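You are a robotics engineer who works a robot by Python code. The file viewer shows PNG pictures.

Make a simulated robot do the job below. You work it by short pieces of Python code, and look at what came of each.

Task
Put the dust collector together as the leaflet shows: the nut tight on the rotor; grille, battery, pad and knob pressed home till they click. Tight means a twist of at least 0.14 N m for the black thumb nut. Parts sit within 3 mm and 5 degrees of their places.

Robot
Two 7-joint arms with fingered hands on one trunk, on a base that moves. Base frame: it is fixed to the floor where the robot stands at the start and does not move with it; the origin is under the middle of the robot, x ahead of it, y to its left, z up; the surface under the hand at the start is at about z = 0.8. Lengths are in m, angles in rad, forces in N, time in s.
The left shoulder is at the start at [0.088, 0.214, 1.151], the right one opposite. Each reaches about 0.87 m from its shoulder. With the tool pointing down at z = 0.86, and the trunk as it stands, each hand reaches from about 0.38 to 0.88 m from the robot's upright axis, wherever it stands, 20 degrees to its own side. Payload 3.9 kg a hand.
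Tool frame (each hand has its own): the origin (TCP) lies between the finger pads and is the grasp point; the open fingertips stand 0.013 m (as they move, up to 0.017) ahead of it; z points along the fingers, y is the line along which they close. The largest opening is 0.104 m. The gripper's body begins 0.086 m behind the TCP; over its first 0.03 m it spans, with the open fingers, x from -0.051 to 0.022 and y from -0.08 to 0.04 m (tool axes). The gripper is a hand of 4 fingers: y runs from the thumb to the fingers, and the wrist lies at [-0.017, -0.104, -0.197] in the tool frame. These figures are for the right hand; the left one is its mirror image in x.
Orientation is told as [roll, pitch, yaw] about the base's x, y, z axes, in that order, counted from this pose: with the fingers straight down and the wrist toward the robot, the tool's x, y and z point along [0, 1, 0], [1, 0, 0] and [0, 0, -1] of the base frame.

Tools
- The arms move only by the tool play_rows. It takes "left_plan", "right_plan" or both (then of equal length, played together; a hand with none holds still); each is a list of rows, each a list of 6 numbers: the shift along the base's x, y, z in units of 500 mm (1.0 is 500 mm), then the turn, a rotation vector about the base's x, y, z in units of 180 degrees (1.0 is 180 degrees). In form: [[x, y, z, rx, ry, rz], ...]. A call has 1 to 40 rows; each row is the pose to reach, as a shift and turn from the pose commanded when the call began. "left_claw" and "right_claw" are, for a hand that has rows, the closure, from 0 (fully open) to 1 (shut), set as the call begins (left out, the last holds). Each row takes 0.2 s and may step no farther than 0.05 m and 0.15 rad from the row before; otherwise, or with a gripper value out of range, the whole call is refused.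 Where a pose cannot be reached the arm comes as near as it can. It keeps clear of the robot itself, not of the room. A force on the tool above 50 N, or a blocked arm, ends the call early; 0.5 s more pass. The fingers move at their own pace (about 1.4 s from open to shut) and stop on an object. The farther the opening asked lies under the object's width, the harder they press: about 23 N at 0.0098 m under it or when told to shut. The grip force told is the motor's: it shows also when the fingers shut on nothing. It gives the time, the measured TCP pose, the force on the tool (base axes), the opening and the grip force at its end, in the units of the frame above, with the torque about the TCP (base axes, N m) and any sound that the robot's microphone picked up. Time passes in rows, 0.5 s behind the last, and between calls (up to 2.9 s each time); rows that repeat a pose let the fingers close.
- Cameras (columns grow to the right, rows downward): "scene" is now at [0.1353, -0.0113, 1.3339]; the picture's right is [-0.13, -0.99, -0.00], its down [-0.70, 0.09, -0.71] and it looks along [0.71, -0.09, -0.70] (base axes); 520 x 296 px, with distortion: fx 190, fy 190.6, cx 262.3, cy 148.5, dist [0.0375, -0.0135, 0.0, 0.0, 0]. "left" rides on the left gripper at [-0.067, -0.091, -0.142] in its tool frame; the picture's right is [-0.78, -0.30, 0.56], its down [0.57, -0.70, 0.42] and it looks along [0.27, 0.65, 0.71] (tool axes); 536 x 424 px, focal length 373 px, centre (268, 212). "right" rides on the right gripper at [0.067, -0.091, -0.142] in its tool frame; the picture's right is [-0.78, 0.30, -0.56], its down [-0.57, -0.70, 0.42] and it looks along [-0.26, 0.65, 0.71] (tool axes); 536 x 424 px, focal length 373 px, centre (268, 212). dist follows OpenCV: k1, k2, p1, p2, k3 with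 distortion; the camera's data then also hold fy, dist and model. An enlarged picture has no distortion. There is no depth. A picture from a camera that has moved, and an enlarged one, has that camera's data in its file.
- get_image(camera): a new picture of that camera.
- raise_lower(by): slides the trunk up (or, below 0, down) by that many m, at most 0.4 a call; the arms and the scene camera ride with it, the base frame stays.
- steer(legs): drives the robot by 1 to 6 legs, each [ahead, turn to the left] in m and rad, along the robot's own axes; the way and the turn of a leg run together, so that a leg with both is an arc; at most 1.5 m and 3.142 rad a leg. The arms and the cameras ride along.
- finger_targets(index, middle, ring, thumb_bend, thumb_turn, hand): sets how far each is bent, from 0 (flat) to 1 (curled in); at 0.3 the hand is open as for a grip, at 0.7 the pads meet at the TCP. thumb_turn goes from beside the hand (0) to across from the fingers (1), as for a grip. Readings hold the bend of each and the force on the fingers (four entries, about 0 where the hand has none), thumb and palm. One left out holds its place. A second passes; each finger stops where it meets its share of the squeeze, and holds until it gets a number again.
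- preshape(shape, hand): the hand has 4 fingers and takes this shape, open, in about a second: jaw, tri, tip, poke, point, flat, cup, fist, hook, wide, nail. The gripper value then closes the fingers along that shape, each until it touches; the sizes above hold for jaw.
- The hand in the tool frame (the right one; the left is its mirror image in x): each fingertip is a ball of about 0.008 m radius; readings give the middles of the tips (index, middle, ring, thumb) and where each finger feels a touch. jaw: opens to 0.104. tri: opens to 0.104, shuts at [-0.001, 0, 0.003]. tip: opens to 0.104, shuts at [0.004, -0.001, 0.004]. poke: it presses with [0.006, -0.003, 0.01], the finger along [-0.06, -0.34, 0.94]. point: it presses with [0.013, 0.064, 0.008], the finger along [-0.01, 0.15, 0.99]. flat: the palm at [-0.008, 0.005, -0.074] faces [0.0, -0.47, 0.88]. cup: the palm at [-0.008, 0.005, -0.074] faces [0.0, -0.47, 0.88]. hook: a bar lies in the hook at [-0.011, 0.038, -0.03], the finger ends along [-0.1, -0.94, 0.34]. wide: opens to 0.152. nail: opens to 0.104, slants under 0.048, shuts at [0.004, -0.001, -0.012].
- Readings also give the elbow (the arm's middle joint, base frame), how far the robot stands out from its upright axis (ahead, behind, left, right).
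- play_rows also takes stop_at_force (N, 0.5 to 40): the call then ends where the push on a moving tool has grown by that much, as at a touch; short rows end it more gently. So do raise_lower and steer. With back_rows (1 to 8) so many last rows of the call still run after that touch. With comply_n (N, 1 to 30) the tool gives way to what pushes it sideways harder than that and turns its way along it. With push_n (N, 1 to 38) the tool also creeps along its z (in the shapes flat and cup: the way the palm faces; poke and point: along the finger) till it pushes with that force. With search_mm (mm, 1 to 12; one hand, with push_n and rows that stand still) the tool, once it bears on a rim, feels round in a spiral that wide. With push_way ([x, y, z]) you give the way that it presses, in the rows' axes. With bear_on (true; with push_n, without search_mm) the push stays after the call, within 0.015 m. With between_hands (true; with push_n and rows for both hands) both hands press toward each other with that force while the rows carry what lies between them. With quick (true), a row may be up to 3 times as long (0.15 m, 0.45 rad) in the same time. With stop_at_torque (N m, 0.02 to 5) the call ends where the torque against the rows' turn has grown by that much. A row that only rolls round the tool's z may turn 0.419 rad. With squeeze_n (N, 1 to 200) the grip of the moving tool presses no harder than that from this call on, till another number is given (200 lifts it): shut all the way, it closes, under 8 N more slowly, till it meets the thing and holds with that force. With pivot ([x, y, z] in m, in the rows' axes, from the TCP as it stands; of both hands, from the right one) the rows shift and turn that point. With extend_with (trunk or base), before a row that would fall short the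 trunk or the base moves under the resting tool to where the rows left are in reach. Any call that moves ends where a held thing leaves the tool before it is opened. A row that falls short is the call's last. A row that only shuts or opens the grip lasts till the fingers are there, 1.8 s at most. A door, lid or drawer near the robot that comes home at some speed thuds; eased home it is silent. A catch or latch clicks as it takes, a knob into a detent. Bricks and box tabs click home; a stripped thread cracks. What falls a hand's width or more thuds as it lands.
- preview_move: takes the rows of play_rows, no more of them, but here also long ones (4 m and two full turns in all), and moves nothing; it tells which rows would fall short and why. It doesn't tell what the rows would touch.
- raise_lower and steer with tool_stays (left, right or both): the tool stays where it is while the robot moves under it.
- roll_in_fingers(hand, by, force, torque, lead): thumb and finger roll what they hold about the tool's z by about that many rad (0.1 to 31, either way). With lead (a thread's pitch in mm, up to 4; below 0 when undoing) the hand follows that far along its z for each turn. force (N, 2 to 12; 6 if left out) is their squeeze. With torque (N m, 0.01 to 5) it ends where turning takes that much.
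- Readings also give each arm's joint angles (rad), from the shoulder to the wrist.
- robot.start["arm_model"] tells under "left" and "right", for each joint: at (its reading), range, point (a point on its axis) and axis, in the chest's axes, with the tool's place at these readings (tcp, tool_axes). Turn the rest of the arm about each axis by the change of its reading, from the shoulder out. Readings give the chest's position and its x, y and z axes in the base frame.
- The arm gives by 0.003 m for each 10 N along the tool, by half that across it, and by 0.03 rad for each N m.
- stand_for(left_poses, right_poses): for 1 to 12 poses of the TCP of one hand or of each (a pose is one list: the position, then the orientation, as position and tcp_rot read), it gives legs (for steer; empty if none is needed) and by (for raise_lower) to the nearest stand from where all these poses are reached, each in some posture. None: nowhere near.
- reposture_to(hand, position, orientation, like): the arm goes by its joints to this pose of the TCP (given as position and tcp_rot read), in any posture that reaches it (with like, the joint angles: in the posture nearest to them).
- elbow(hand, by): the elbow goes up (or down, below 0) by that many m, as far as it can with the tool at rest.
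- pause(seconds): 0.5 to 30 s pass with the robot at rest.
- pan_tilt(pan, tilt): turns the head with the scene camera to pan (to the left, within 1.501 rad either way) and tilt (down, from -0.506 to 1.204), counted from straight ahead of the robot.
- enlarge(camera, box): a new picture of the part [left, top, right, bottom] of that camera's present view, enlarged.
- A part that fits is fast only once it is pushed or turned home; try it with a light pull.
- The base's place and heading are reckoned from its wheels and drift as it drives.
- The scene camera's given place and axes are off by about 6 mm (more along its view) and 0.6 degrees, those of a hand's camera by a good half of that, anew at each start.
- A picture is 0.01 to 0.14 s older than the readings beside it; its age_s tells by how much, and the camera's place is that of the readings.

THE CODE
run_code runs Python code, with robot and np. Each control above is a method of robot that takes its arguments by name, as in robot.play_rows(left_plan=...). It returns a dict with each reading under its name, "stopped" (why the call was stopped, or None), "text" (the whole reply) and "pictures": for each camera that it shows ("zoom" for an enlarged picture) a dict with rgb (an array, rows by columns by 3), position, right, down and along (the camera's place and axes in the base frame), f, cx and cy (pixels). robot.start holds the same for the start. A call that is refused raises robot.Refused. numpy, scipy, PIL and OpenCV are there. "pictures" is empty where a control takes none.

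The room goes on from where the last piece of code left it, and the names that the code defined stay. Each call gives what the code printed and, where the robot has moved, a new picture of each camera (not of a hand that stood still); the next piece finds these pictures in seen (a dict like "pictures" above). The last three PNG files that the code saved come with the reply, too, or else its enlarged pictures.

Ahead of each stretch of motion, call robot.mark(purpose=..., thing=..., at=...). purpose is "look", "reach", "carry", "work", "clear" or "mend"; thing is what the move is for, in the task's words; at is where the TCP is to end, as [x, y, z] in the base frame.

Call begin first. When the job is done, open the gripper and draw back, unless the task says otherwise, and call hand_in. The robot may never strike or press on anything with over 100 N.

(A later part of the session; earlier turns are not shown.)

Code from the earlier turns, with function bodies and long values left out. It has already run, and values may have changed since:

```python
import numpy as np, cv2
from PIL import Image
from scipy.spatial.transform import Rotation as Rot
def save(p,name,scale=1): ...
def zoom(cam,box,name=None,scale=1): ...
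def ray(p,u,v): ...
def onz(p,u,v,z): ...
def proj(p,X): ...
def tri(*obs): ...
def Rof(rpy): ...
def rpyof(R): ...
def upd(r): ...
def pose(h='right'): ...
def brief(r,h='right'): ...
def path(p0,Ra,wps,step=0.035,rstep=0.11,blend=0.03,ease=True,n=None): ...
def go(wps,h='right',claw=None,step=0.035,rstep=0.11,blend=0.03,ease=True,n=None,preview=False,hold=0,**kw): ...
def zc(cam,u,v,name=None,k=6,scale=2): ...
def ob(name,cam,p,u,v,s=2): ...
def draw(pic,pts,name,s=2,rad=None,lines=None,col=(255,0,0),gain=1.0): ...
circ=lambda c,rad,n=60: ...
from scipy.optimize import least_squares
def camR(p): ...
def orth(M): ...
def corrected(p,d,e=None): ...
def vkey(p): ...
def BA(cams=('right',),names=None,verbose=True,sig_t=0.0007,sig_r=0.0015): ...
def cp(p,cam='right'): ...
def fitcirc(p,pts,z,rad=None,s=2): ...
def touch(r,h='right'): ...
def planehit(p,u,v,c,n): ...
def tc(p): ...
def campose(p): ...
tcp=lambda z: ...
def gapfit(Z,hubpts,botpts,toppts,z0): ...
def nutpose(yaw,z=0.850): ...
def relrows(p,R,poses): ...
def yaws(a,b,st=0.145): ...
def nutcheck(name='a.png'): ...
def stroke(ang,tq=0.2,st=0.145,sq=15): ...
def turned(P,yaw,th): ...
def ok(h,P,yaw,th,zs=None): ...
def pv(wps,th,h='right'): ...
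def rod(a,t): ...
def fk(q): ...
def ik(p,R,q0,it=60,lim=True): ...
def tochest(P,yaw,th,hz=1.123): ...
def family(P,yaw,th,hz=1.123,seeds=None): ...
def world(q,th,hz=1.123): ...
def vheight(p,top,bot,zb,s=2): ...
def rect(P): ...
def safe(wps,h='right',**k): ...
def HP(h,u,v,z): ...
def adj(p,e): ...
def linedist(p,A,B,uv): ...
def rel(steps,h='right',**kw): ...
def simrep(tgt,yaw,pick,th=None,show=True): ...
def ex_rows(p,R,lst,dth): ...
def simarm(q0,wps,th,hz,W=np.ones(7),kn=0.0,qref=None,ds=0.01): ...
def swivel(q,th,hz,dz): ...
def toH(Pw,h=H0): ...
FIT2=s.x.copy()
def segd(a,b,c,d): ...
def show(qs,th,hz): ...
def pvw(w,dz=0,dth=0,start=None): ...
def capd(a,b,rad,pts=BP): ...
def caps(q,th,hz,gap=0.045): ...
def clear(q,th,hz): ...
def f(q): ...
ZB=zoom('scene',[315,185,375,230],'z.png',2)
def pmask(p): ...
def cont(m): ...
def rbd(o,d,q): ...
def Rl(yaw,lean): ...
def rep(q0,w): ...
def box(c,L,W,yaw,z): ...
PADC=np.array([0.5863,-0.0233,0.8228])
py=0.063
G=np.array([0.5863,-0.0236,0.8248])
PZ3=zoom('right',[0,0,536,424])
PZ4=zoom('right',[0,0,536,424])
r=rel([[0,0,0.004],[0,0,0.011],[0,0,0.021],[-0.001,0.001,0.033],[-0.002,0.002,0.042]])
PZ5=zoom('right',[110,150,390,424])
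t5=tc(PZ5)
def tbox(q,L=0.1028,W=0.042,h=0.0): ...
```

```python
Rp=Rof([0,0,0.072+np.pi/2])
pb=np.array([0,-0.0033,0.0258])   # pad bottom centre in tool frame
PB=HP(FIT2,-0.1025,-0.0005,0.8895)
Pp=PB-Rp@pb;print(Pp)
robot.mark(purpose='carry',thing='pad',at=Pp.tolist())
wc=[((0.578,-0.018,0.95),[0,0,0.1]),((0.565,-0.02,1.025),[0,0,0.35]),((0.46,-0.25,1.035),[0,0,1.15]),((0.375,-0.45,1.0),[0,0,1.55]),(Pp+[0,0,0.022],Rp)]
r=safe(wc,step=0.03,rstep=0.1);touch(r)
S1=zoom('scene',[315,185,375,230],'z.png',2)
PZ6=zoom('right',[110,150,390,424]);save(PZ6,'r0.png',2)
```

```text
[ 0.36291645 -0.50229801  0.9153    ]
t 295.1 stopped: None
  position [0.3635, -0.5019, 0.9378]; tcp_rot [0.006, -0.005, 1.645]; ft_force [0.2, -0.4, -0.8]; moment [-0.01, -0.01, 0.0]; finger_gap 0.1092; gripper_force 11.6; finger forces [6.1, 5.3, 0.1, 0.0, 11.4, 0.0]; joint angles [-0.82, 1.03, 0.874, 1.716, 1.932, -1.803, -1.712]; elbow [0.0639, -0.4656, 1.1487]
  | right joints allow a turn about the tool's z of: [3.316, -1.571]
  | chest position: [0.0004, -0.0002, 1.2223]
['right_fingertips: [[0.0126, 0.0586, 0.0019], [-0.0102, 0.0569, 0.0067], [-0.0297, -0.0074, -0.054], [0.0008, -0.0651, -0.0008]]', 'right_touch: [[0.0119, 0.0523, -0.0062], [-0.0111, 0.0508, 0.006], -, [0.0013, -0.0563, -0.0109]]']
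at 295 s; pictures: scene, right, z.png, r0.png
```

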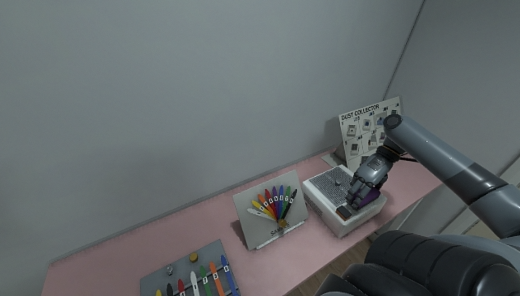

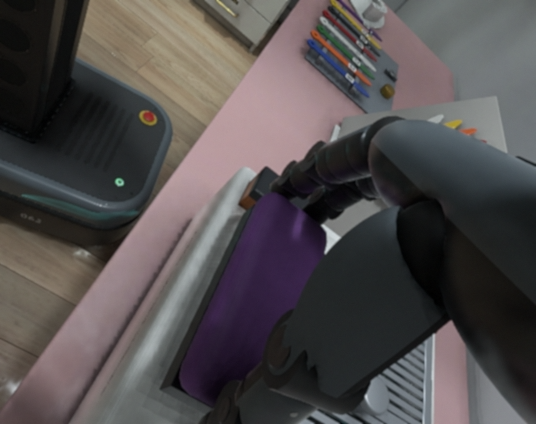

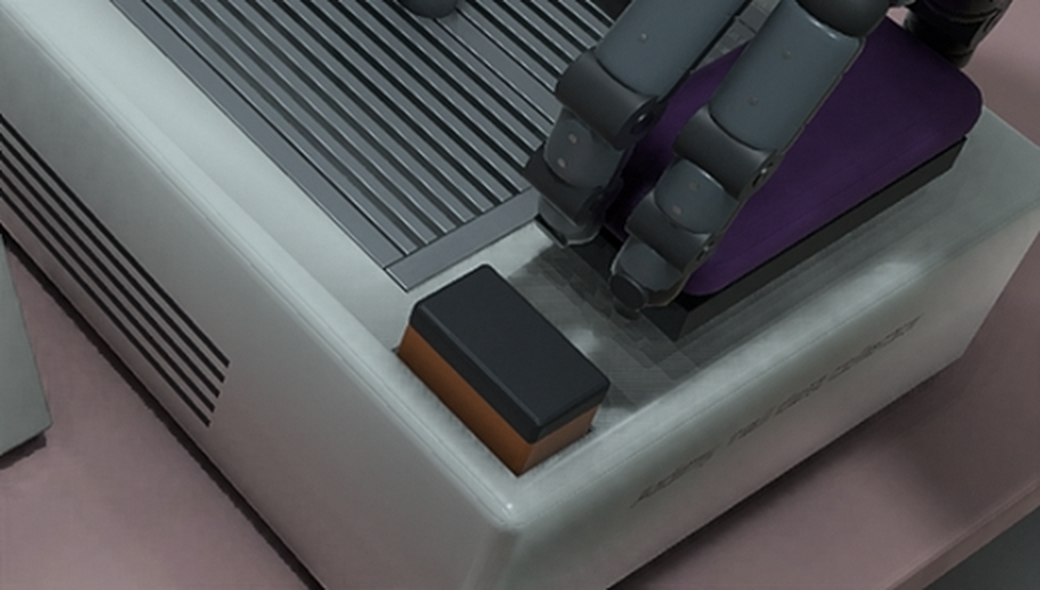

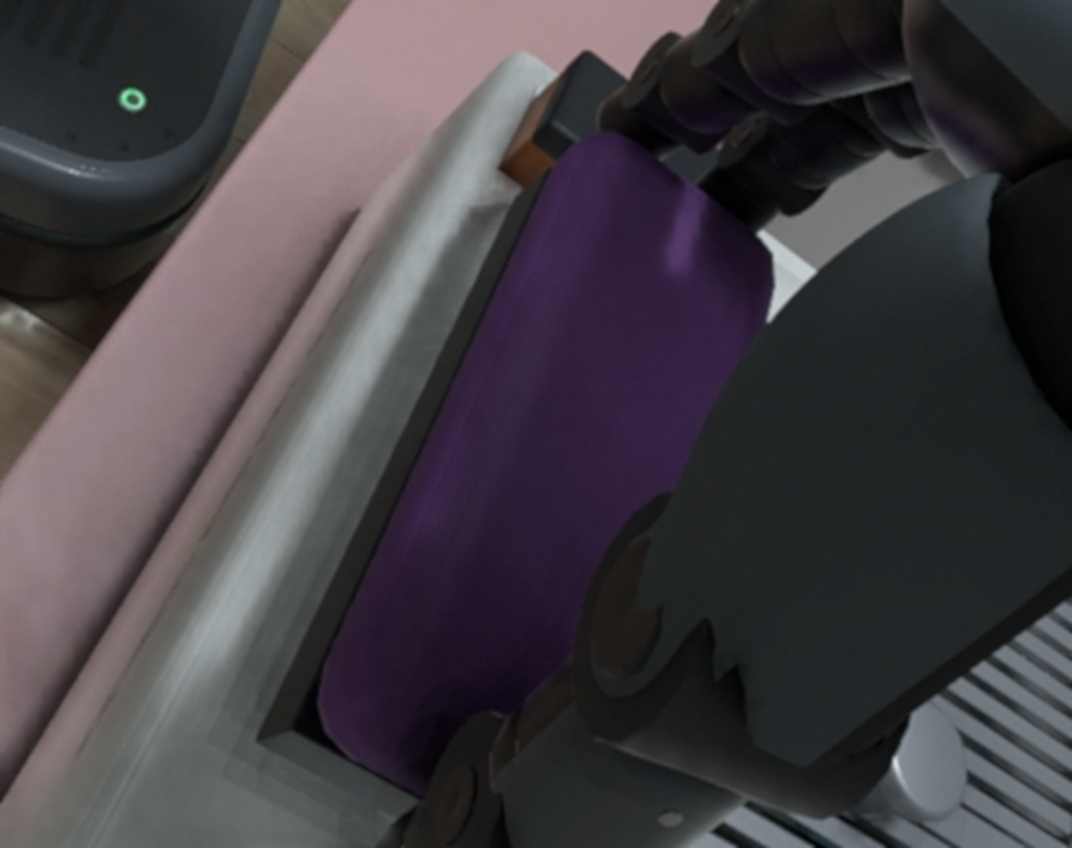

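```python
S1=zoom('scene',[315,185,375,230]);PZ6=zoom('right',[110,150,390,424])
s1=cp(S1,'scene');h6=cp(PZ6);zb=cp(ZB,'scene')
pegs=[HP(FIT2,-0.1026,0.0345,0.8895),HP(FIT2,-0.1025,-0.0355,0.8895),HP(FIT2,-0.102,-0.087,0.8895)]
L=[circ(p_,r_) for p_,r_ in zip(pegs,(0.004,0.004,0.003))]
def crop(name,box,k,out):
    im=Image.open(name).crop(box);im.resize((im.width*k,im.height*k),Image.BICUBIC).save(out)
draw(zb,[p_+[0,0,0.0095] for p_ in pegs],'t.png',4,lines=L,gain=1.3);crop('t.png',(1150,130,1990,700),2,'pegs.png')
draw(s1,[],'t.png',4,gain=2.2);crop('t.png',(1150,130,2080,750),1,'s.png')
draw(h6,[],'h.png',2,gain=2.2)
print(campose(PZ6)[0],rpyof(campose(PZ6)[1]),S1['position'],ZB['position'])
```

```text
[ 0.36199597 -0.50289384  0.93870795] [ 0.00746843 -0.00444758  1.64389678] [ 0.1302 -0.0244  1.4453] [ 0.1301 -0.0245  1.4455]
at 295 s; pictures: pegs.png, s.png, h.png
```

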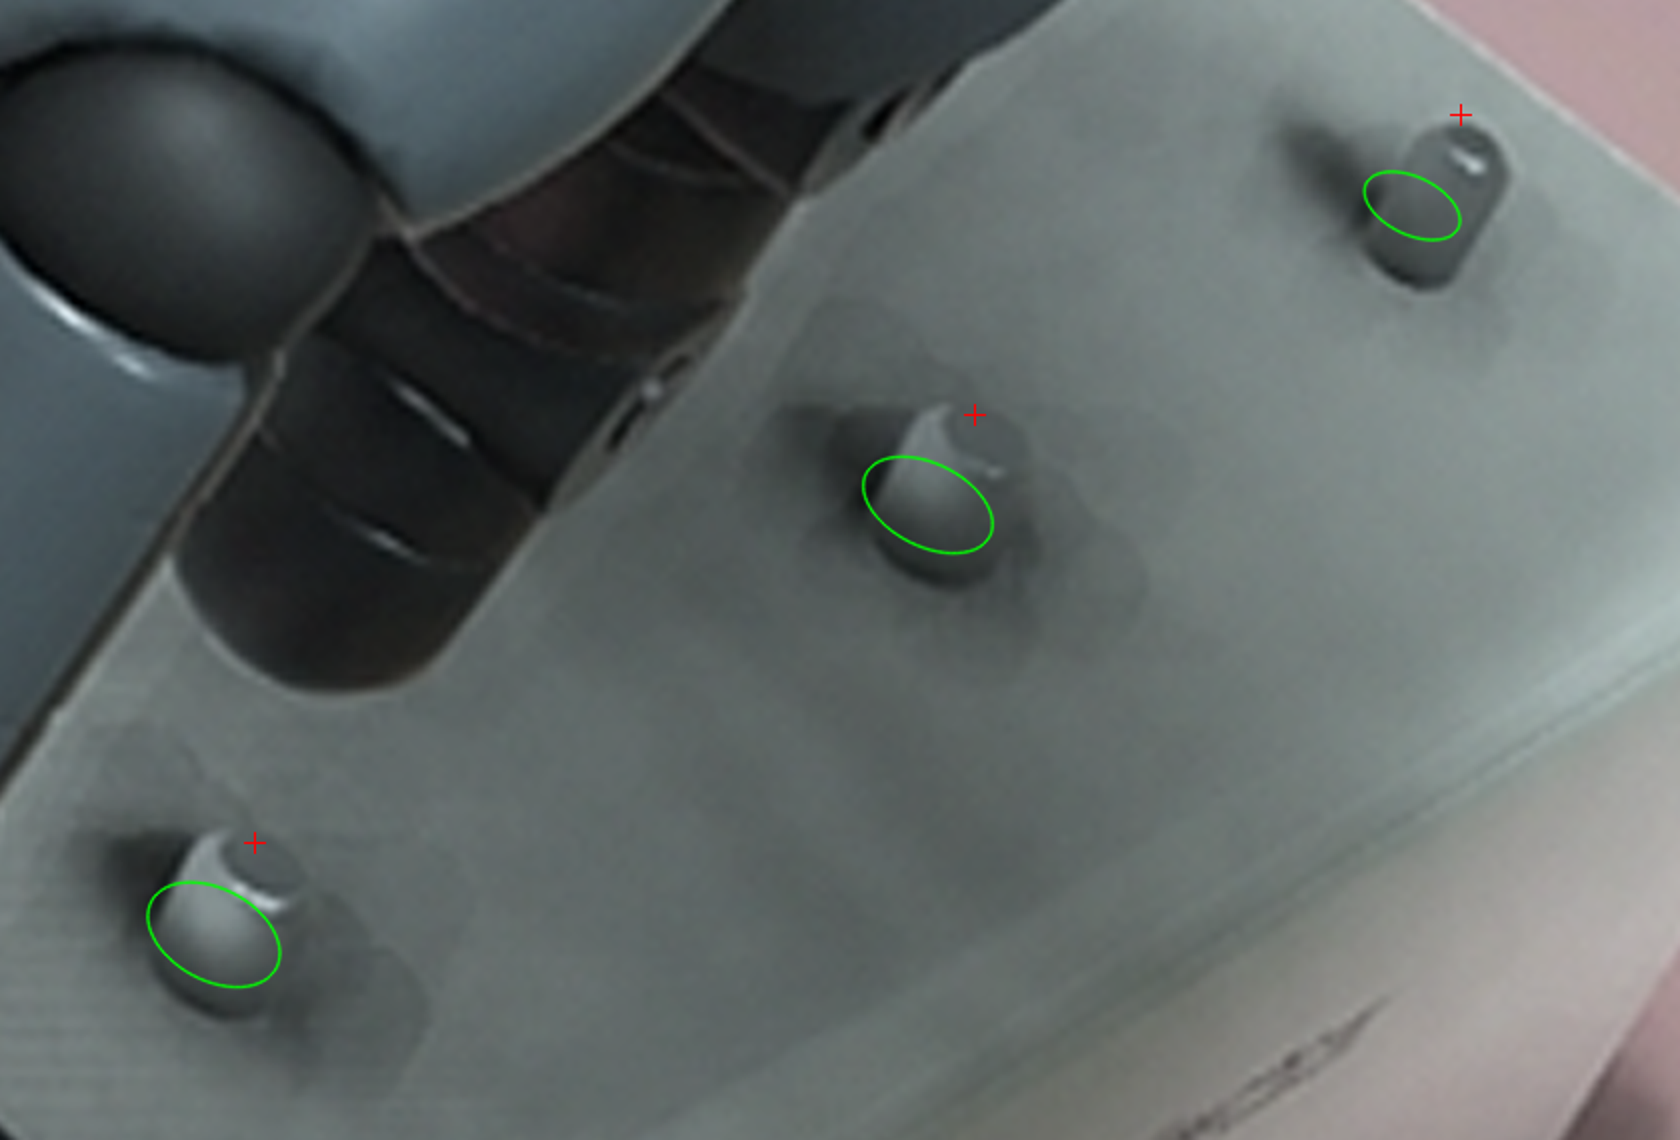

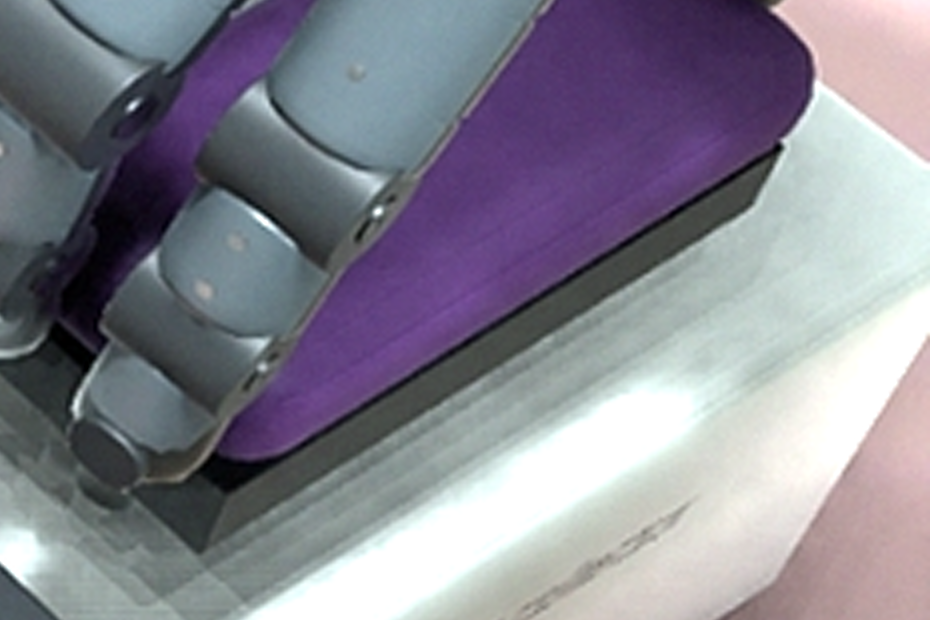

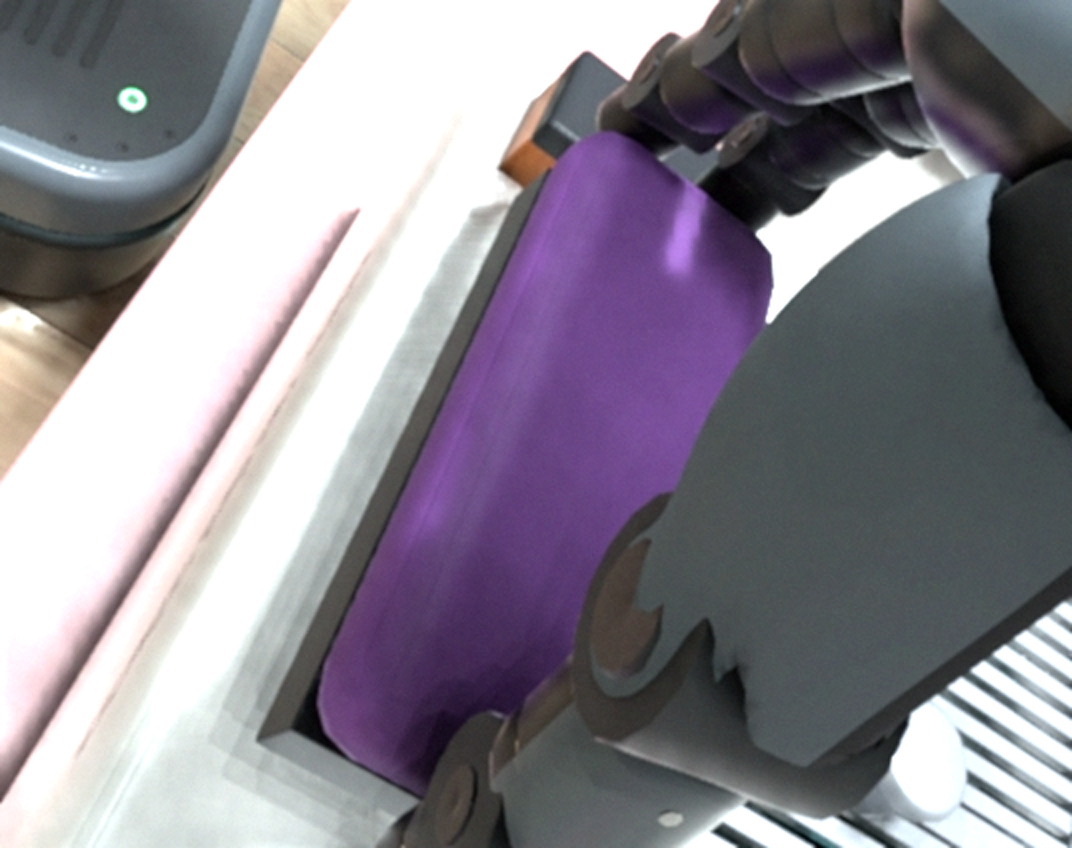

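```python
fromc=lambda u,v,k:((1150+u/k)/4,(130+v/k)/4)
pb_=[onz(zb,*fromc(u,v,2),0.8895) for u,v in((218,967),(935,541),(1414,255))]
print('pegs scene',[np.round(toH(p_,FIT2),4) for p_ in pb_])
for i,(u,v) in enumerate(((259,868),(982,437),(1468,148))):
    o,d_=ray(zb,*fromc(u,v,2));t=((pb_[i]-o)[:2]@d_[:2])/(d_[:2]@d_[:2]);print('top',np.round(o+t*d_,4))
print('bat corner scene',np.round(toH(onz(s1,589/2,433/2,0.8895),FIT2),4),np.round(toH(onz(s1,520/2,476/2,0.8895),FIT2),4),'hand',np.round(toH(onz(h6,500/2,167/2,0.8895),FIT2),4))
print('bat tri',tri((s1,589/2,433/2),(h6,250,83.5)))
FLs,FRs=fromc(199,554,1),fromc(752,207,1)
for nm,a_,b_ in (('FL',FLs,(521/2,192/2)),('FR',FRs,(258/2,741/2)),('FRtop',fromc(783,141,1),(294/2,730/2))):
    X_,e=tri((s1,*a_),(h6,*b_));print(nm,np.round(toH(X_,FIT2),4),e)
for z in (0.910,0.9115,0.913):
    print(z,'scene',np.round(toH(onz(s1,*FLs,z),FIT2),4),np.round(toH(onz(s1,*FRs,z),FIT2),4),'hand',np.round(toH(onz(h6,521/2,192/2,z),FIT2),4),np.round(toH(onz(h6,129,370.5,z),FIT2),4))
# in-hand fit
t6=tc(PZ6)
def fres(q):
    b0=tbox(q,0.1028,0.042,0);b1=tbox(q,0.1028,0.042,0.0115)
    return np.r_[proj(t6,b0[0])-[260.5,96],proj(t6,b0[3-2])-[129,370.5],proj(t6,b1[1])-[147,365],linedist_(proj(t6,b0[1]),proj(t6,b0[2]),(200,406)),(q[2]-0.0262)*700,q[3]*60,q[4]*40]
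def linedist_(a,b,p): a,b,p=map(np.array,(a,b,p));n=np.array([-(b-a)[1],(b-a)[0]]);return (p-a)@n/np.linalg.norm(n)
s=least_squares(fres,[0,-0.003,0.026,0,0,0],x_scale=0.01);print(np.round(s.x,4),np.round(s.fun,2));QP=s.x
P_,R_=campose(PZ6);print('centre',np.round(toH(P_+R_@QP[:3],FIT2),4),rpyof(R_@Rot.from_rotvec(QP[3:]).as_matrix()))
```

```text
pegs scene [array([-0.1045,  0.0363,  0.8895]), array([-0.1048, -0.0333,  0.8895]), array([-0.1049, -0.0832,  0.8895])]
top [ 0.3587 -0.4689  0.8997]
top [ 0.3635 -0.5383  0.9001]
top [ 0.3669 -0.5882  0.9005]
bat corner scene [-0.1248  0.0752  0.8895] [-0.1248  0.0992  0.8895] hand [-0.124   0.0719  0.8895]
bat tri (array([ 0.3365329 , -0.4332823 ,  0.88743614]), [0.0003, 0.0003])
FL [-0.1235  0.0522  0.91  ] [0.0006, 0.0006]
FR [-0.1235 -0.0528  0.912 ] [0.0006, 0.0006]
FRtop [-0.1233 -0.0525  0.9248] [0.0003, 0.0003]
0.91 scene [-0.1242  0.0523  0.91  ] [-0.1235 -0.0547  0.91  ] hand [-0.1229  0.0524  0.91  ] [-0.1224 -0.0523  0.91  ]
0.9115 scene [-0.1247  0.0536  0.9115] [-0.124  -0.0532  0.9115] hand [-0.1233  0.0512  0.9115] [-0.1228 -0.0526  0.9115]
0.913 scene [-0.1252  0.0548  0.913 ] [-0.1245 -0.0516  0.913 ] hand [-0.1237  0.0499  0.913 ] [-0.1232 -0.053   0.913 ]
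[-0.0012 -0.0036  0.0259  0.0095  0.0073 -0.004 ] [-0.12 -0.02  0.94 -0.85 -0.7   0.58 -0.31 -0.19  0.57  0.29]
centre [-0.1025 -0.0012  0.9128] [0.01479929 0.00499747 1.64796706]
at 295 s; pictures: none, as the robot has not moved
```

```python
robot.mark(purpose='carry',thing='pad',at=[0.3622,-0.5023,0.915])
dx,dy=-0.0006,0.0002
r=rel([[dx,dy,-0.004,0,0,-0.004],[dx,dy,-0.008,0,0,-0.004]]+[[dx,dy,-z,0,0,-0.004] for z in np.arange(0.011,0.0271,0.002)],stop_at_force=4)
S2=zoom('scene',[315,185,375,230]);draw(cp(S2,'scene'),[],'z.png',2,gain=1.6)
PZ7=zoom('right',[110,150,390,424]);save(PZ7,'r0.png',2);print(campose(PZ7)[0])
```

```text
t 297.8 stopped: stopped in row 11 (right hand): the force on the tool changed by as much as was asked; the commanded pose now lies on the row's line, as far along as the tool got
  position [0.3626, -0.5012, 0.917]; tcp_rot [0.006, -0.006, 1.645]; ft_force [0.1, 1.0, 0.5]; moment [0.08, -0.01, -0.03]; finger_gap 0.1092; gripper_force 12.0; finger forces [6.2, 5.4, 0.1, 0.0, 11.7, 0.1]; joint angles [-0.799, 1.012, 0.824, 1.7, 1.901, -1.778, -1.738]; elbow [0.0636, -0.468, 1.1361]
  | right joints allow a turn about the tool's z of: [3.316, -1.571]
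  | chest position: [0.0, 0.0, 1.2221]
  | stopped in row 11 (right hand): the force on the tool changed by as much as was asked; the commanded pose now lies on the row's line, as far along as the tool got
['right_fingertips: [[0.0113, 0.0574, 0.0021], [-0.0109, 0.0556, 0.0062], [-0.0297, -0.0074, -0.054], [0.0008, -0.0651, -0.0008]]', 'right_touch: [[0.012, 0.0522, -0.0066], [-0.011, 0.0507, 0.0069], -, [0.001, -0.0558, -0.0113]]']
[ 0.36305127 -0.50139123  0.91765081]
at 298 s; pictures: scene, right, z.png, r0.png
```

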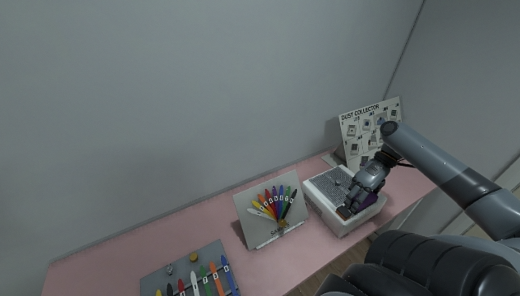

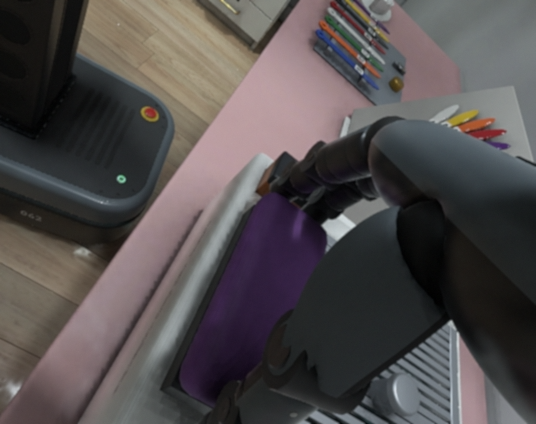

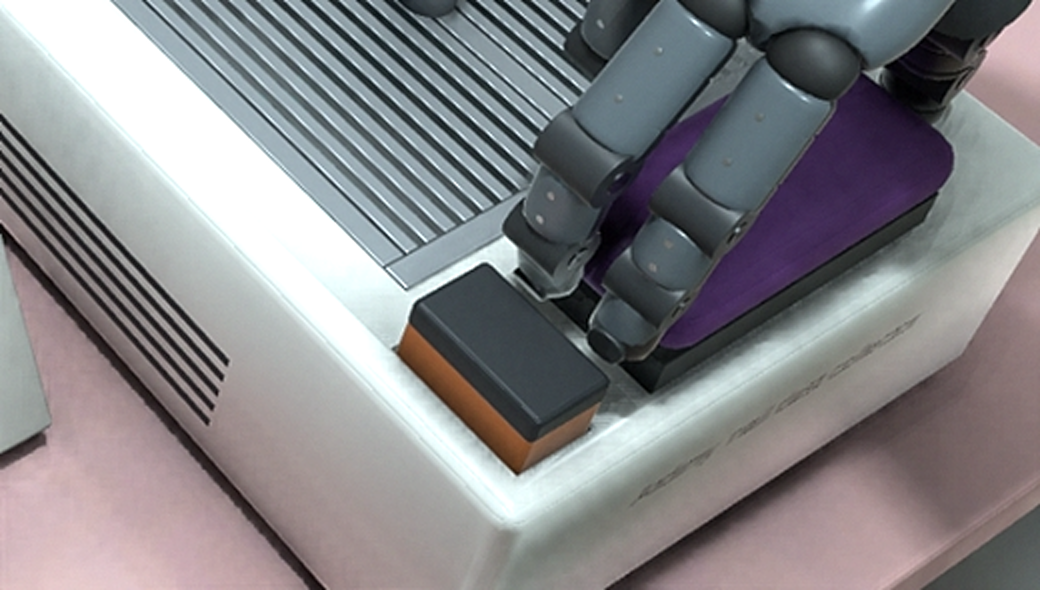

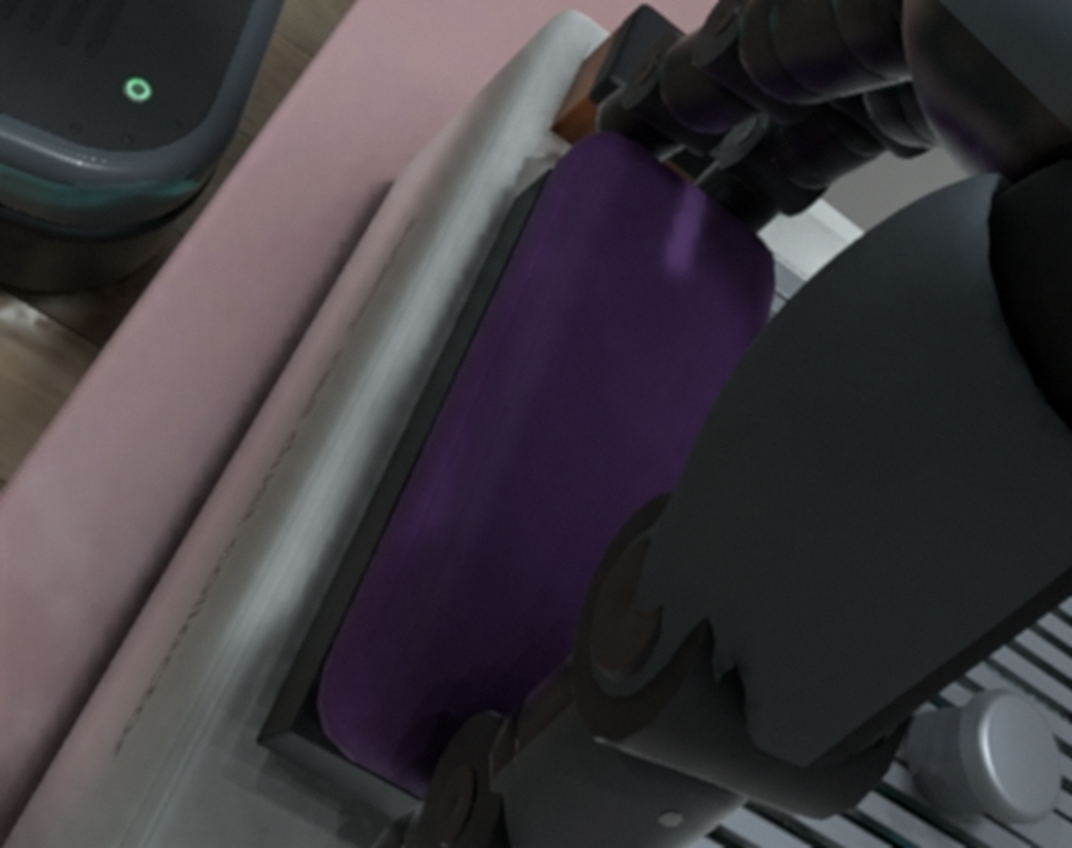

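```python
robot.mark(purpose='work',thing='pad',at=[0.3626,-0.5012,0.913])
r=rel([[0,0,-z] for z in (0.002,0.004,0.006,0.008,0.010,0.012)],stop_at_force=20)
S2=zoom('scene',[315,185,375,230]);draw(cp(S2,'scene'),[],'z.png',2,gain=1.6)
PZ7=zoom('right',[110,150,390,424]);save(PZ7,'r0.png',2);print(campose(PZ7)[0])
```

```text
t 299.4 stopped: None
  position [0.3618, -0.5015, 0.9123]; tcp_rot [0.004, -0.013, 1.644]; ft_force [-1.3, -3.7, 20.0]; moment [0.44, 0.09, 0.03]; finger_gap 0.11; gripper_force 14.9; finger forces [9.6, 4.9, 0.0, 0.0, 15.0, 0.1]; joint angles [-0.782, 1.014, 0.808, 1.679, 1.897, -1.78, -1.751]; elbow [0.0658, -0.4619, 1.1354]
  | right joints allow a turn about the tool's z of: [3.491, -1.571]
  | chest position: [-0.002, 0.0011, 1.2208]
  | heard: snap
['right_fingertips: [[0.0113, 0.0574, 0.0021], [-0.0109, 0.0556, 0.0062], [-0.0297, -0.0074, -0.054], [0.0005, -0.0657, -0.001]]', 'right_touch: [[0.0123, 0.0515, -0.0098], [-0.0108, 0.0506, 0.006], -, [0.0019, -0.0572, -0.0114]]']
[ 0.36369247 -0.5019789   0.91252098]
at 299 s; pictures: scene, right, z.png, r0.png
```

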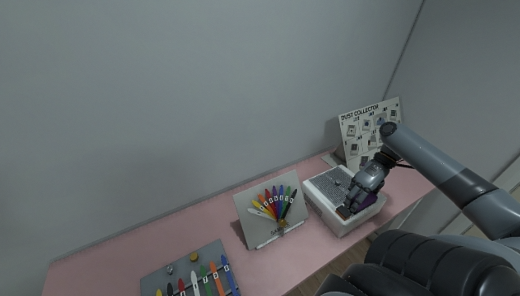

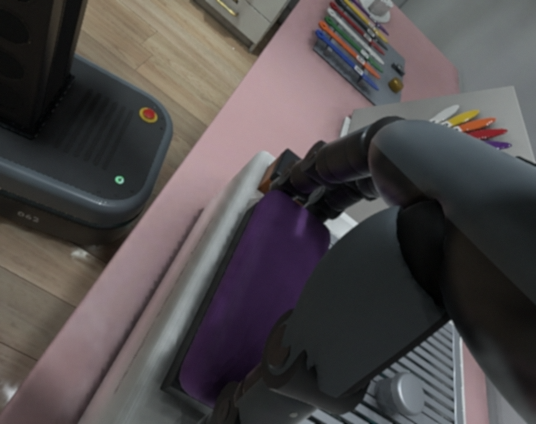

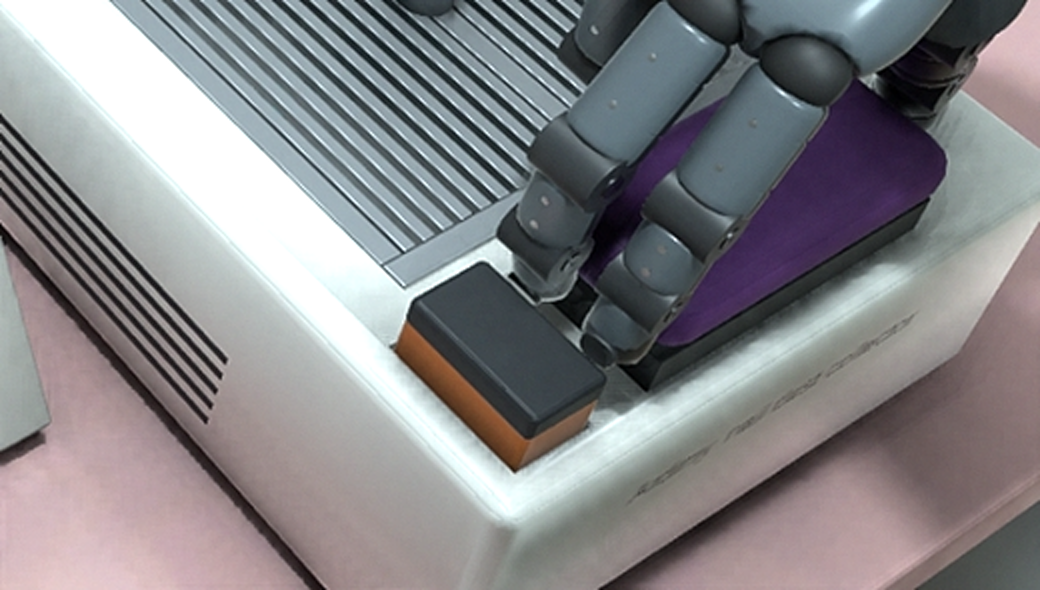

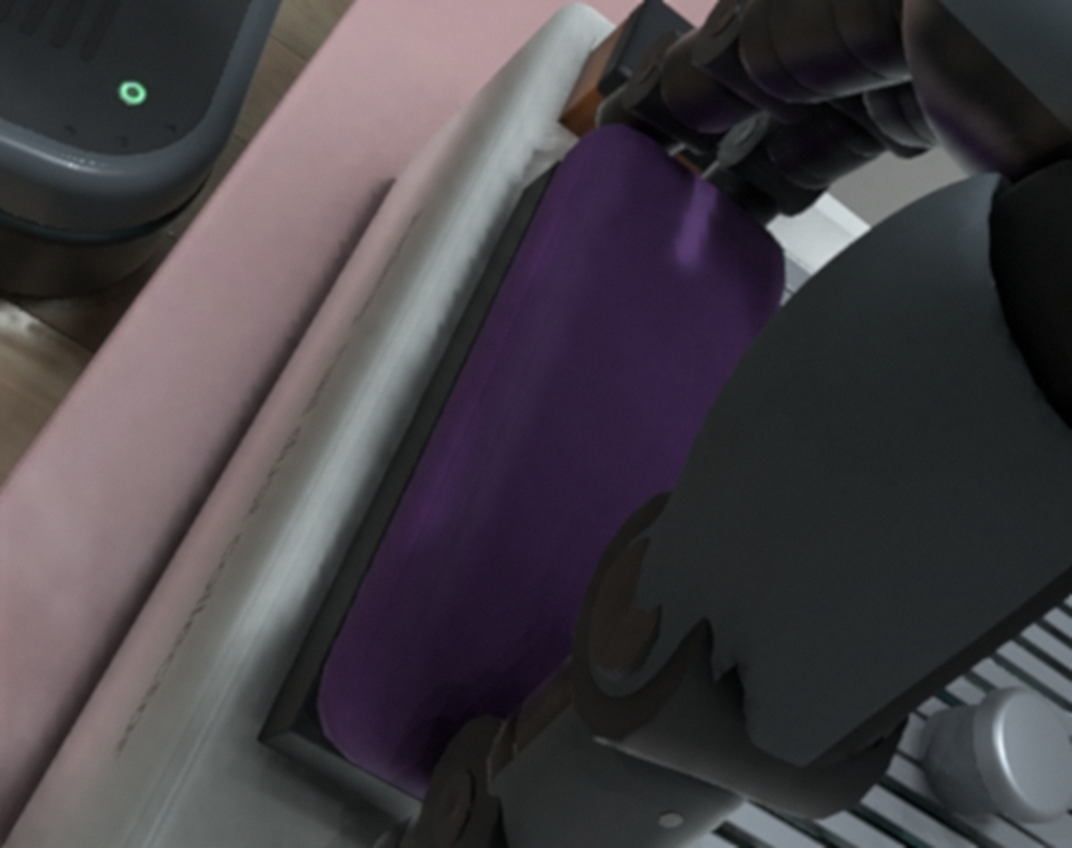

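```python
s2=cp(S2,'scene');h7=cp(PZ7)
draw(s2,[],'t.png',4,gain=2.0);crop('t.png',(1100,330,1950,900),2,'s.png')
draw(h7,[],'t.png',4,gain=2.2);im=Image.open('t.png');a_=im.crop((900,150,1300,550)).resize((800,800),Image.BICUBIC);b_=im.crop((420,1280,820,1680)).resize((800,800),Image.BICUBIC)
Image.fromarray(np.hstack([np.array(a_),np.array(b_)])).save('h.png')
```

```text
at 299 s; pictures: s.png, h.png
```

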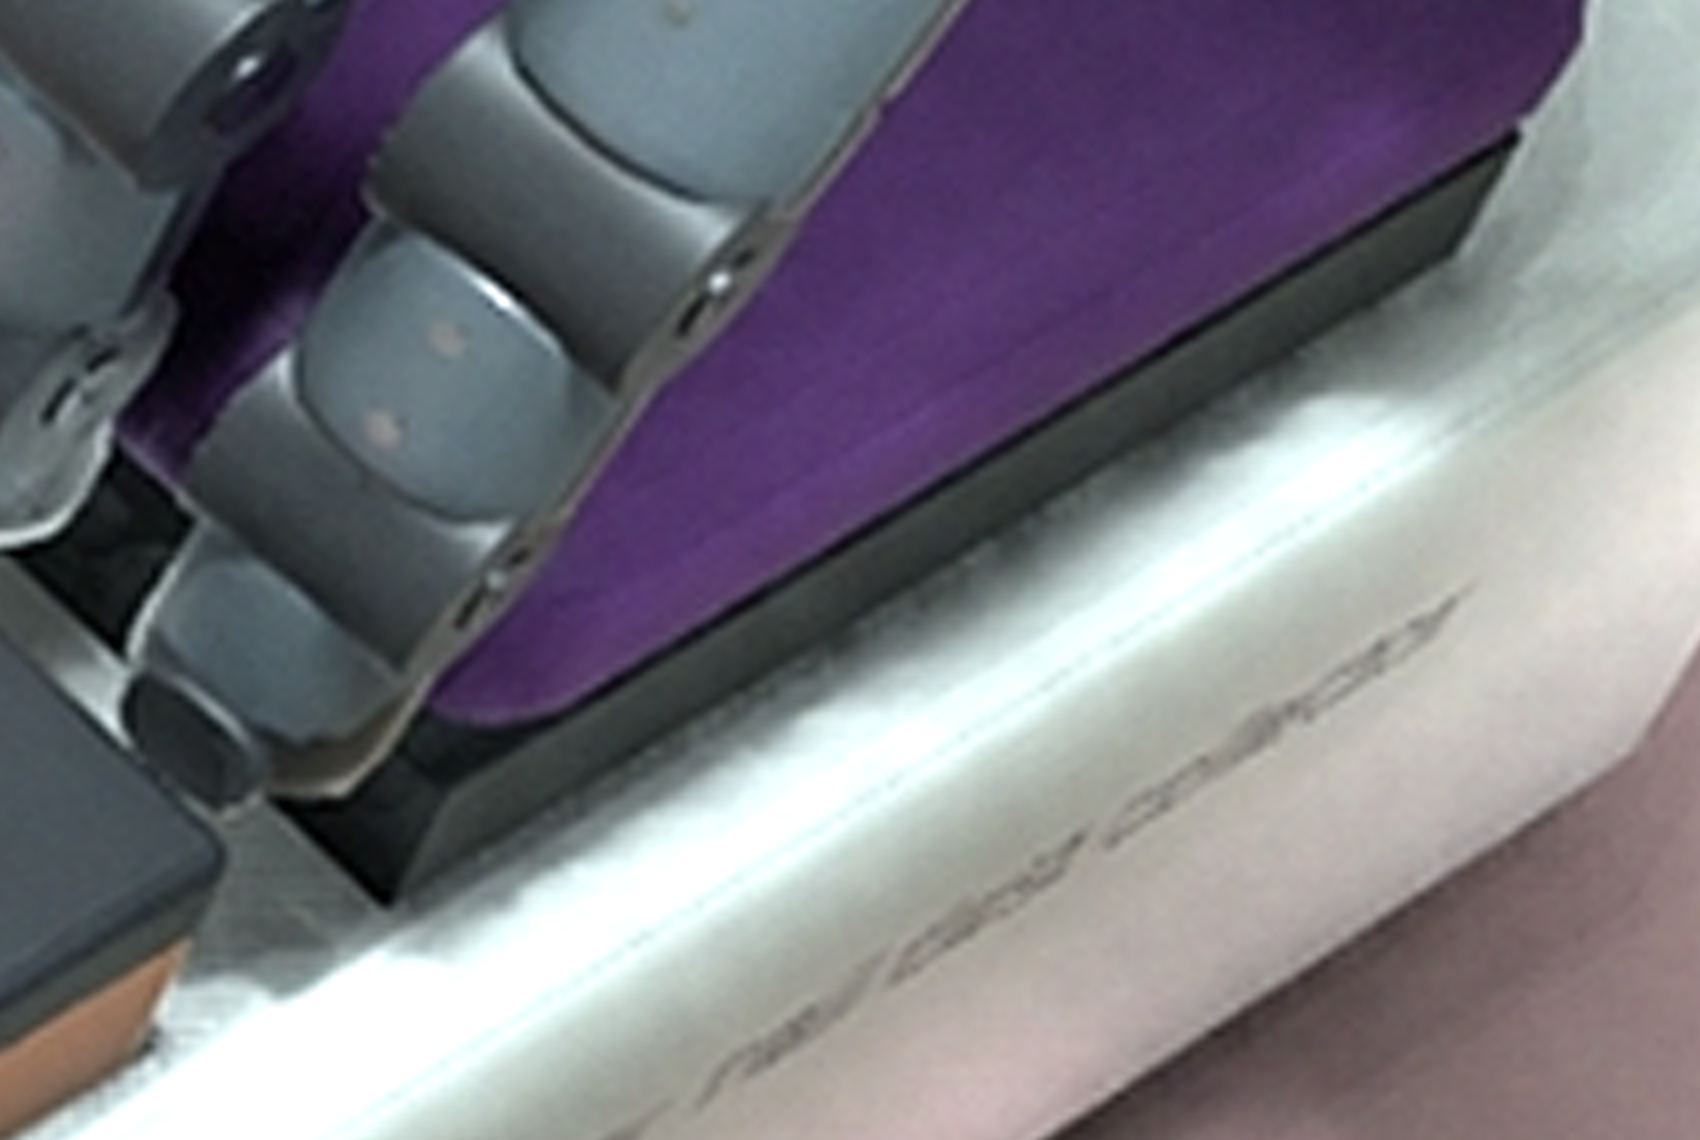

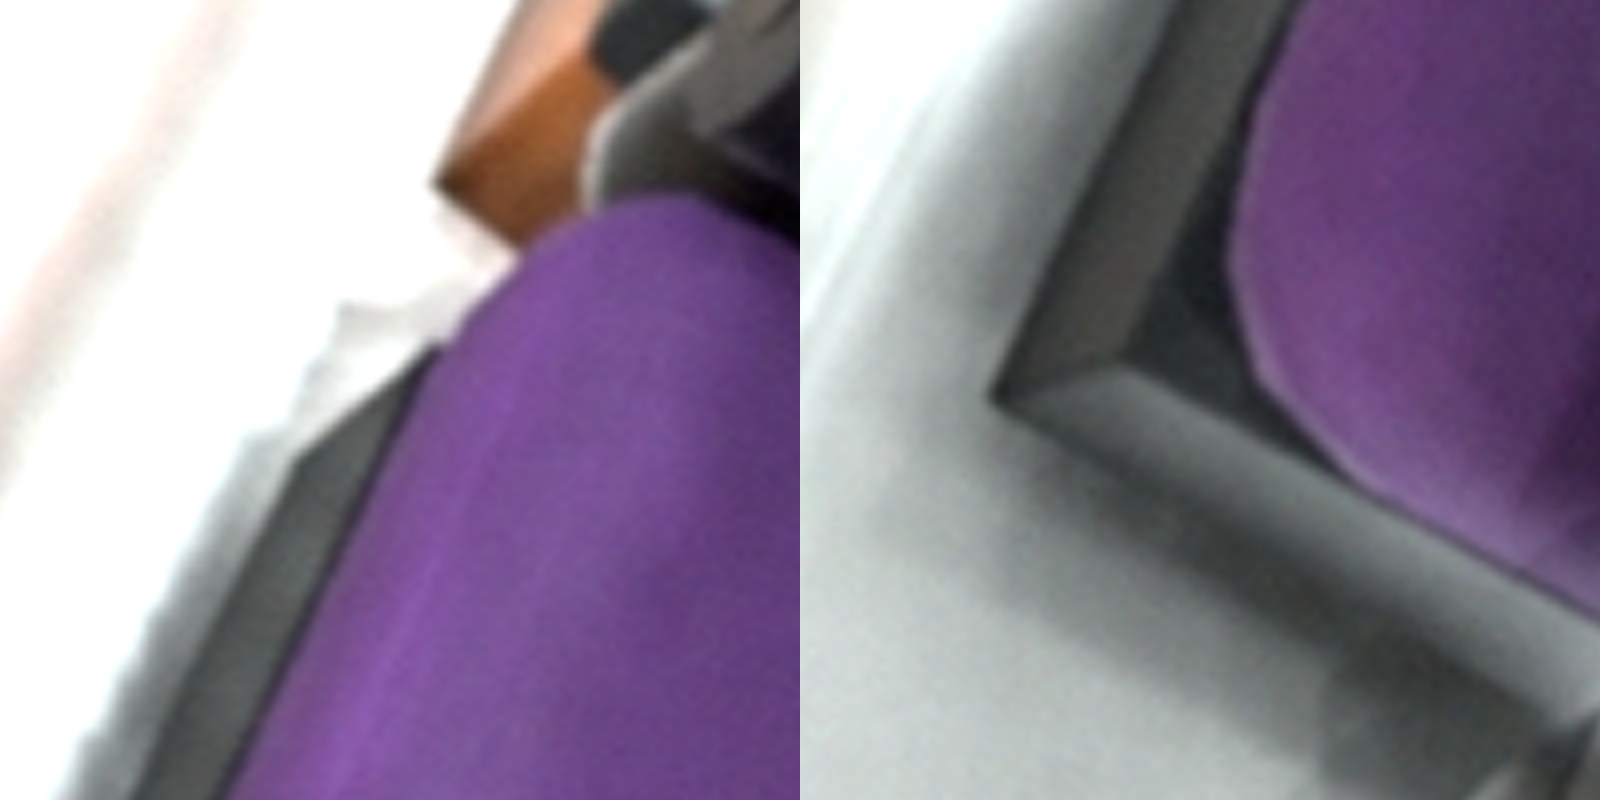

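```python
fs=lambda u,v:((1100+u/2)/4,(330+v/2)/4)
for nm,a_,b_ in (('bat',fs(143,1052),((900+432/2)/4,(150+184/2)/4)),('FL',fs(390,906),((900+296/2)/4,(150+462/2)/4)),('FR',fs(1456,256),((420+190/2)/4,(1280+401/2)/4))):
    X_,e=tri((s2,*a_),(h7,*b_));print(nm,np.round(toH(X_,FIT2),4),e,'scene@0.8885',np.round(toH(onz(s2,*a_,0.8885),FIT2),4),'hand',np.round(toH(onz(h7,*b_,0.8885),FIT2),4))
print('pegs scene@0.8885',[np.round(toH(onz(zb,*fromc(u,v,2),0.8885),FIT2),4) for u,v in((218,967),(935,541),(1414,255))])
print('bat in zb',np.round(toH(onz(zb,520/2,476/2,0.8885),FIT2),4),np.round(toH(onz(s2,516/2,471/2,0.8885),FIT2),4))
```

```text
bat [-0.1224  0.0723  0.8865] [0.0012, 0.0012] scene@0.8885 [-0.1243  0.0741  0.8885] hand [-0.1217  0.0707  0.8885]
FL [-0.1229  0.0511  0.8875] [0.0014, 0.0014] scene@0.8885 [-0.1247  0.0522  0.8885] hand [-0.1218  0.0506  0.8885]
FR [-0.1234 -0.0522  0.8873] [0.0015, 0.0015] scene@0.8885 [-0.1254 -0.0506  0.8885] hand [-0.1222 -0.0524  0.8885]
pegs scene@0.8885 [array([-0.1042,  0.0355,  0.8885]), array([-0.1044, -0.0343,  0.8885]), array([-0.1046, -0.0843,  0.8885])]
bat in zb [-0.1246  0.0983  0.8885] [-0.1242  0.0985  0.8885]
at 299 s; pictures: none, as the robot has not moved
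```

```python
robot.mark(purpose='work',thing='pad',at=[0.3626,-0.5012,0.916])
r=rel([[0,0,0.004],[0,0,0.008],[0,0,0.011],[0,0,0.011],[0,0,0.011]])
```

```text
t 300.4 stopped: None
  position [0.3622, -0.5021, 0.9148]; tcp_rot [0.004, -0.011, 1.645]; ft_force [0.2, 0.0, -2.0]; moment [0.34, 0.06, 0.03]; finger_gap 0.1094; gripper_force 11.4; finger forces [6.7, 5.5, 0.1, 0.1, 10.8, 0.0]; joint angles [-0.792, 1.009, 0.82, 1.695, 1.899, -1.782, -1.744]; elbow [0.0653, -0.4636, 1.1379]
  | right joints allow a turn about the tool's z of: [3.316, -1.571]
  | chest position: [-0.0009, -0.0, 1.2221]
['right_mean force: [-0.82, -0.38, -1.07]', 'right_fingertips: [[0.0113, 0.0574, 0.0021], [-0.0109, 0.0556, 0.0062], [-0.0297, -0.0074, -0.054], [0.0005, -0.0657, -0.001]]', 'right_touch: [[0.0121, 0.0509, -0.0087], [-0.0109, 0.0516, 0.0057], -, [0.0009, -0.0567, -0.0096]]']
at 300 s; pictures: scene
```

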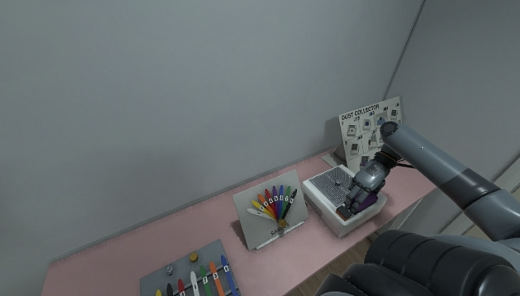

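```python
r=rel([[0,0,0.0013]]*4)
S3=zoom('scene',[315,185,375,230]);draw(cp(S3,'scene'),[],'z.png',2,gain=1.6)
```

```text
t 301.4 stopped: None
  position [0.3622, -0.5023, 0.9153]; tcp_rot [0.003, -0.008, 1.645]; ft_force [-0.6, 1.8, -5.3]; moment [0.27, 0.03, -0.03]; finger_gap 0.1094; gripper_force 11.2; finger forces [6.8, 5.7, 0.0, 0.0, 9.6, 0.0]; joint angles [-0.794, 1.007, 0.824, 1.7, 1.895, -1.78, -1.744]; elbow [0.062, -0.4628, 1.139]
  | right joints allow a turn about the tool's z of: [3.316, -1.571]
  | chest position: [-0.0006, -0.0001, 1.2222]
['right_mean force: [-0.67, 0.83, -4.13]', 'right_fingertips: [[0.0113, 0.0574, 0.0021], [-0.0113, 0.0571, 0.006], [-0.0297, -0.0074, -0.054], [0.0005, -0.0642, -0.0011]]', 'right_touch: [[0.0121, 0.0506, -0.008], [-0.0118, 0.0508, 0.0059], -, [0.0011, -0.0564, -0.009]]']
at 301 s; pictures: scene, z.png
```

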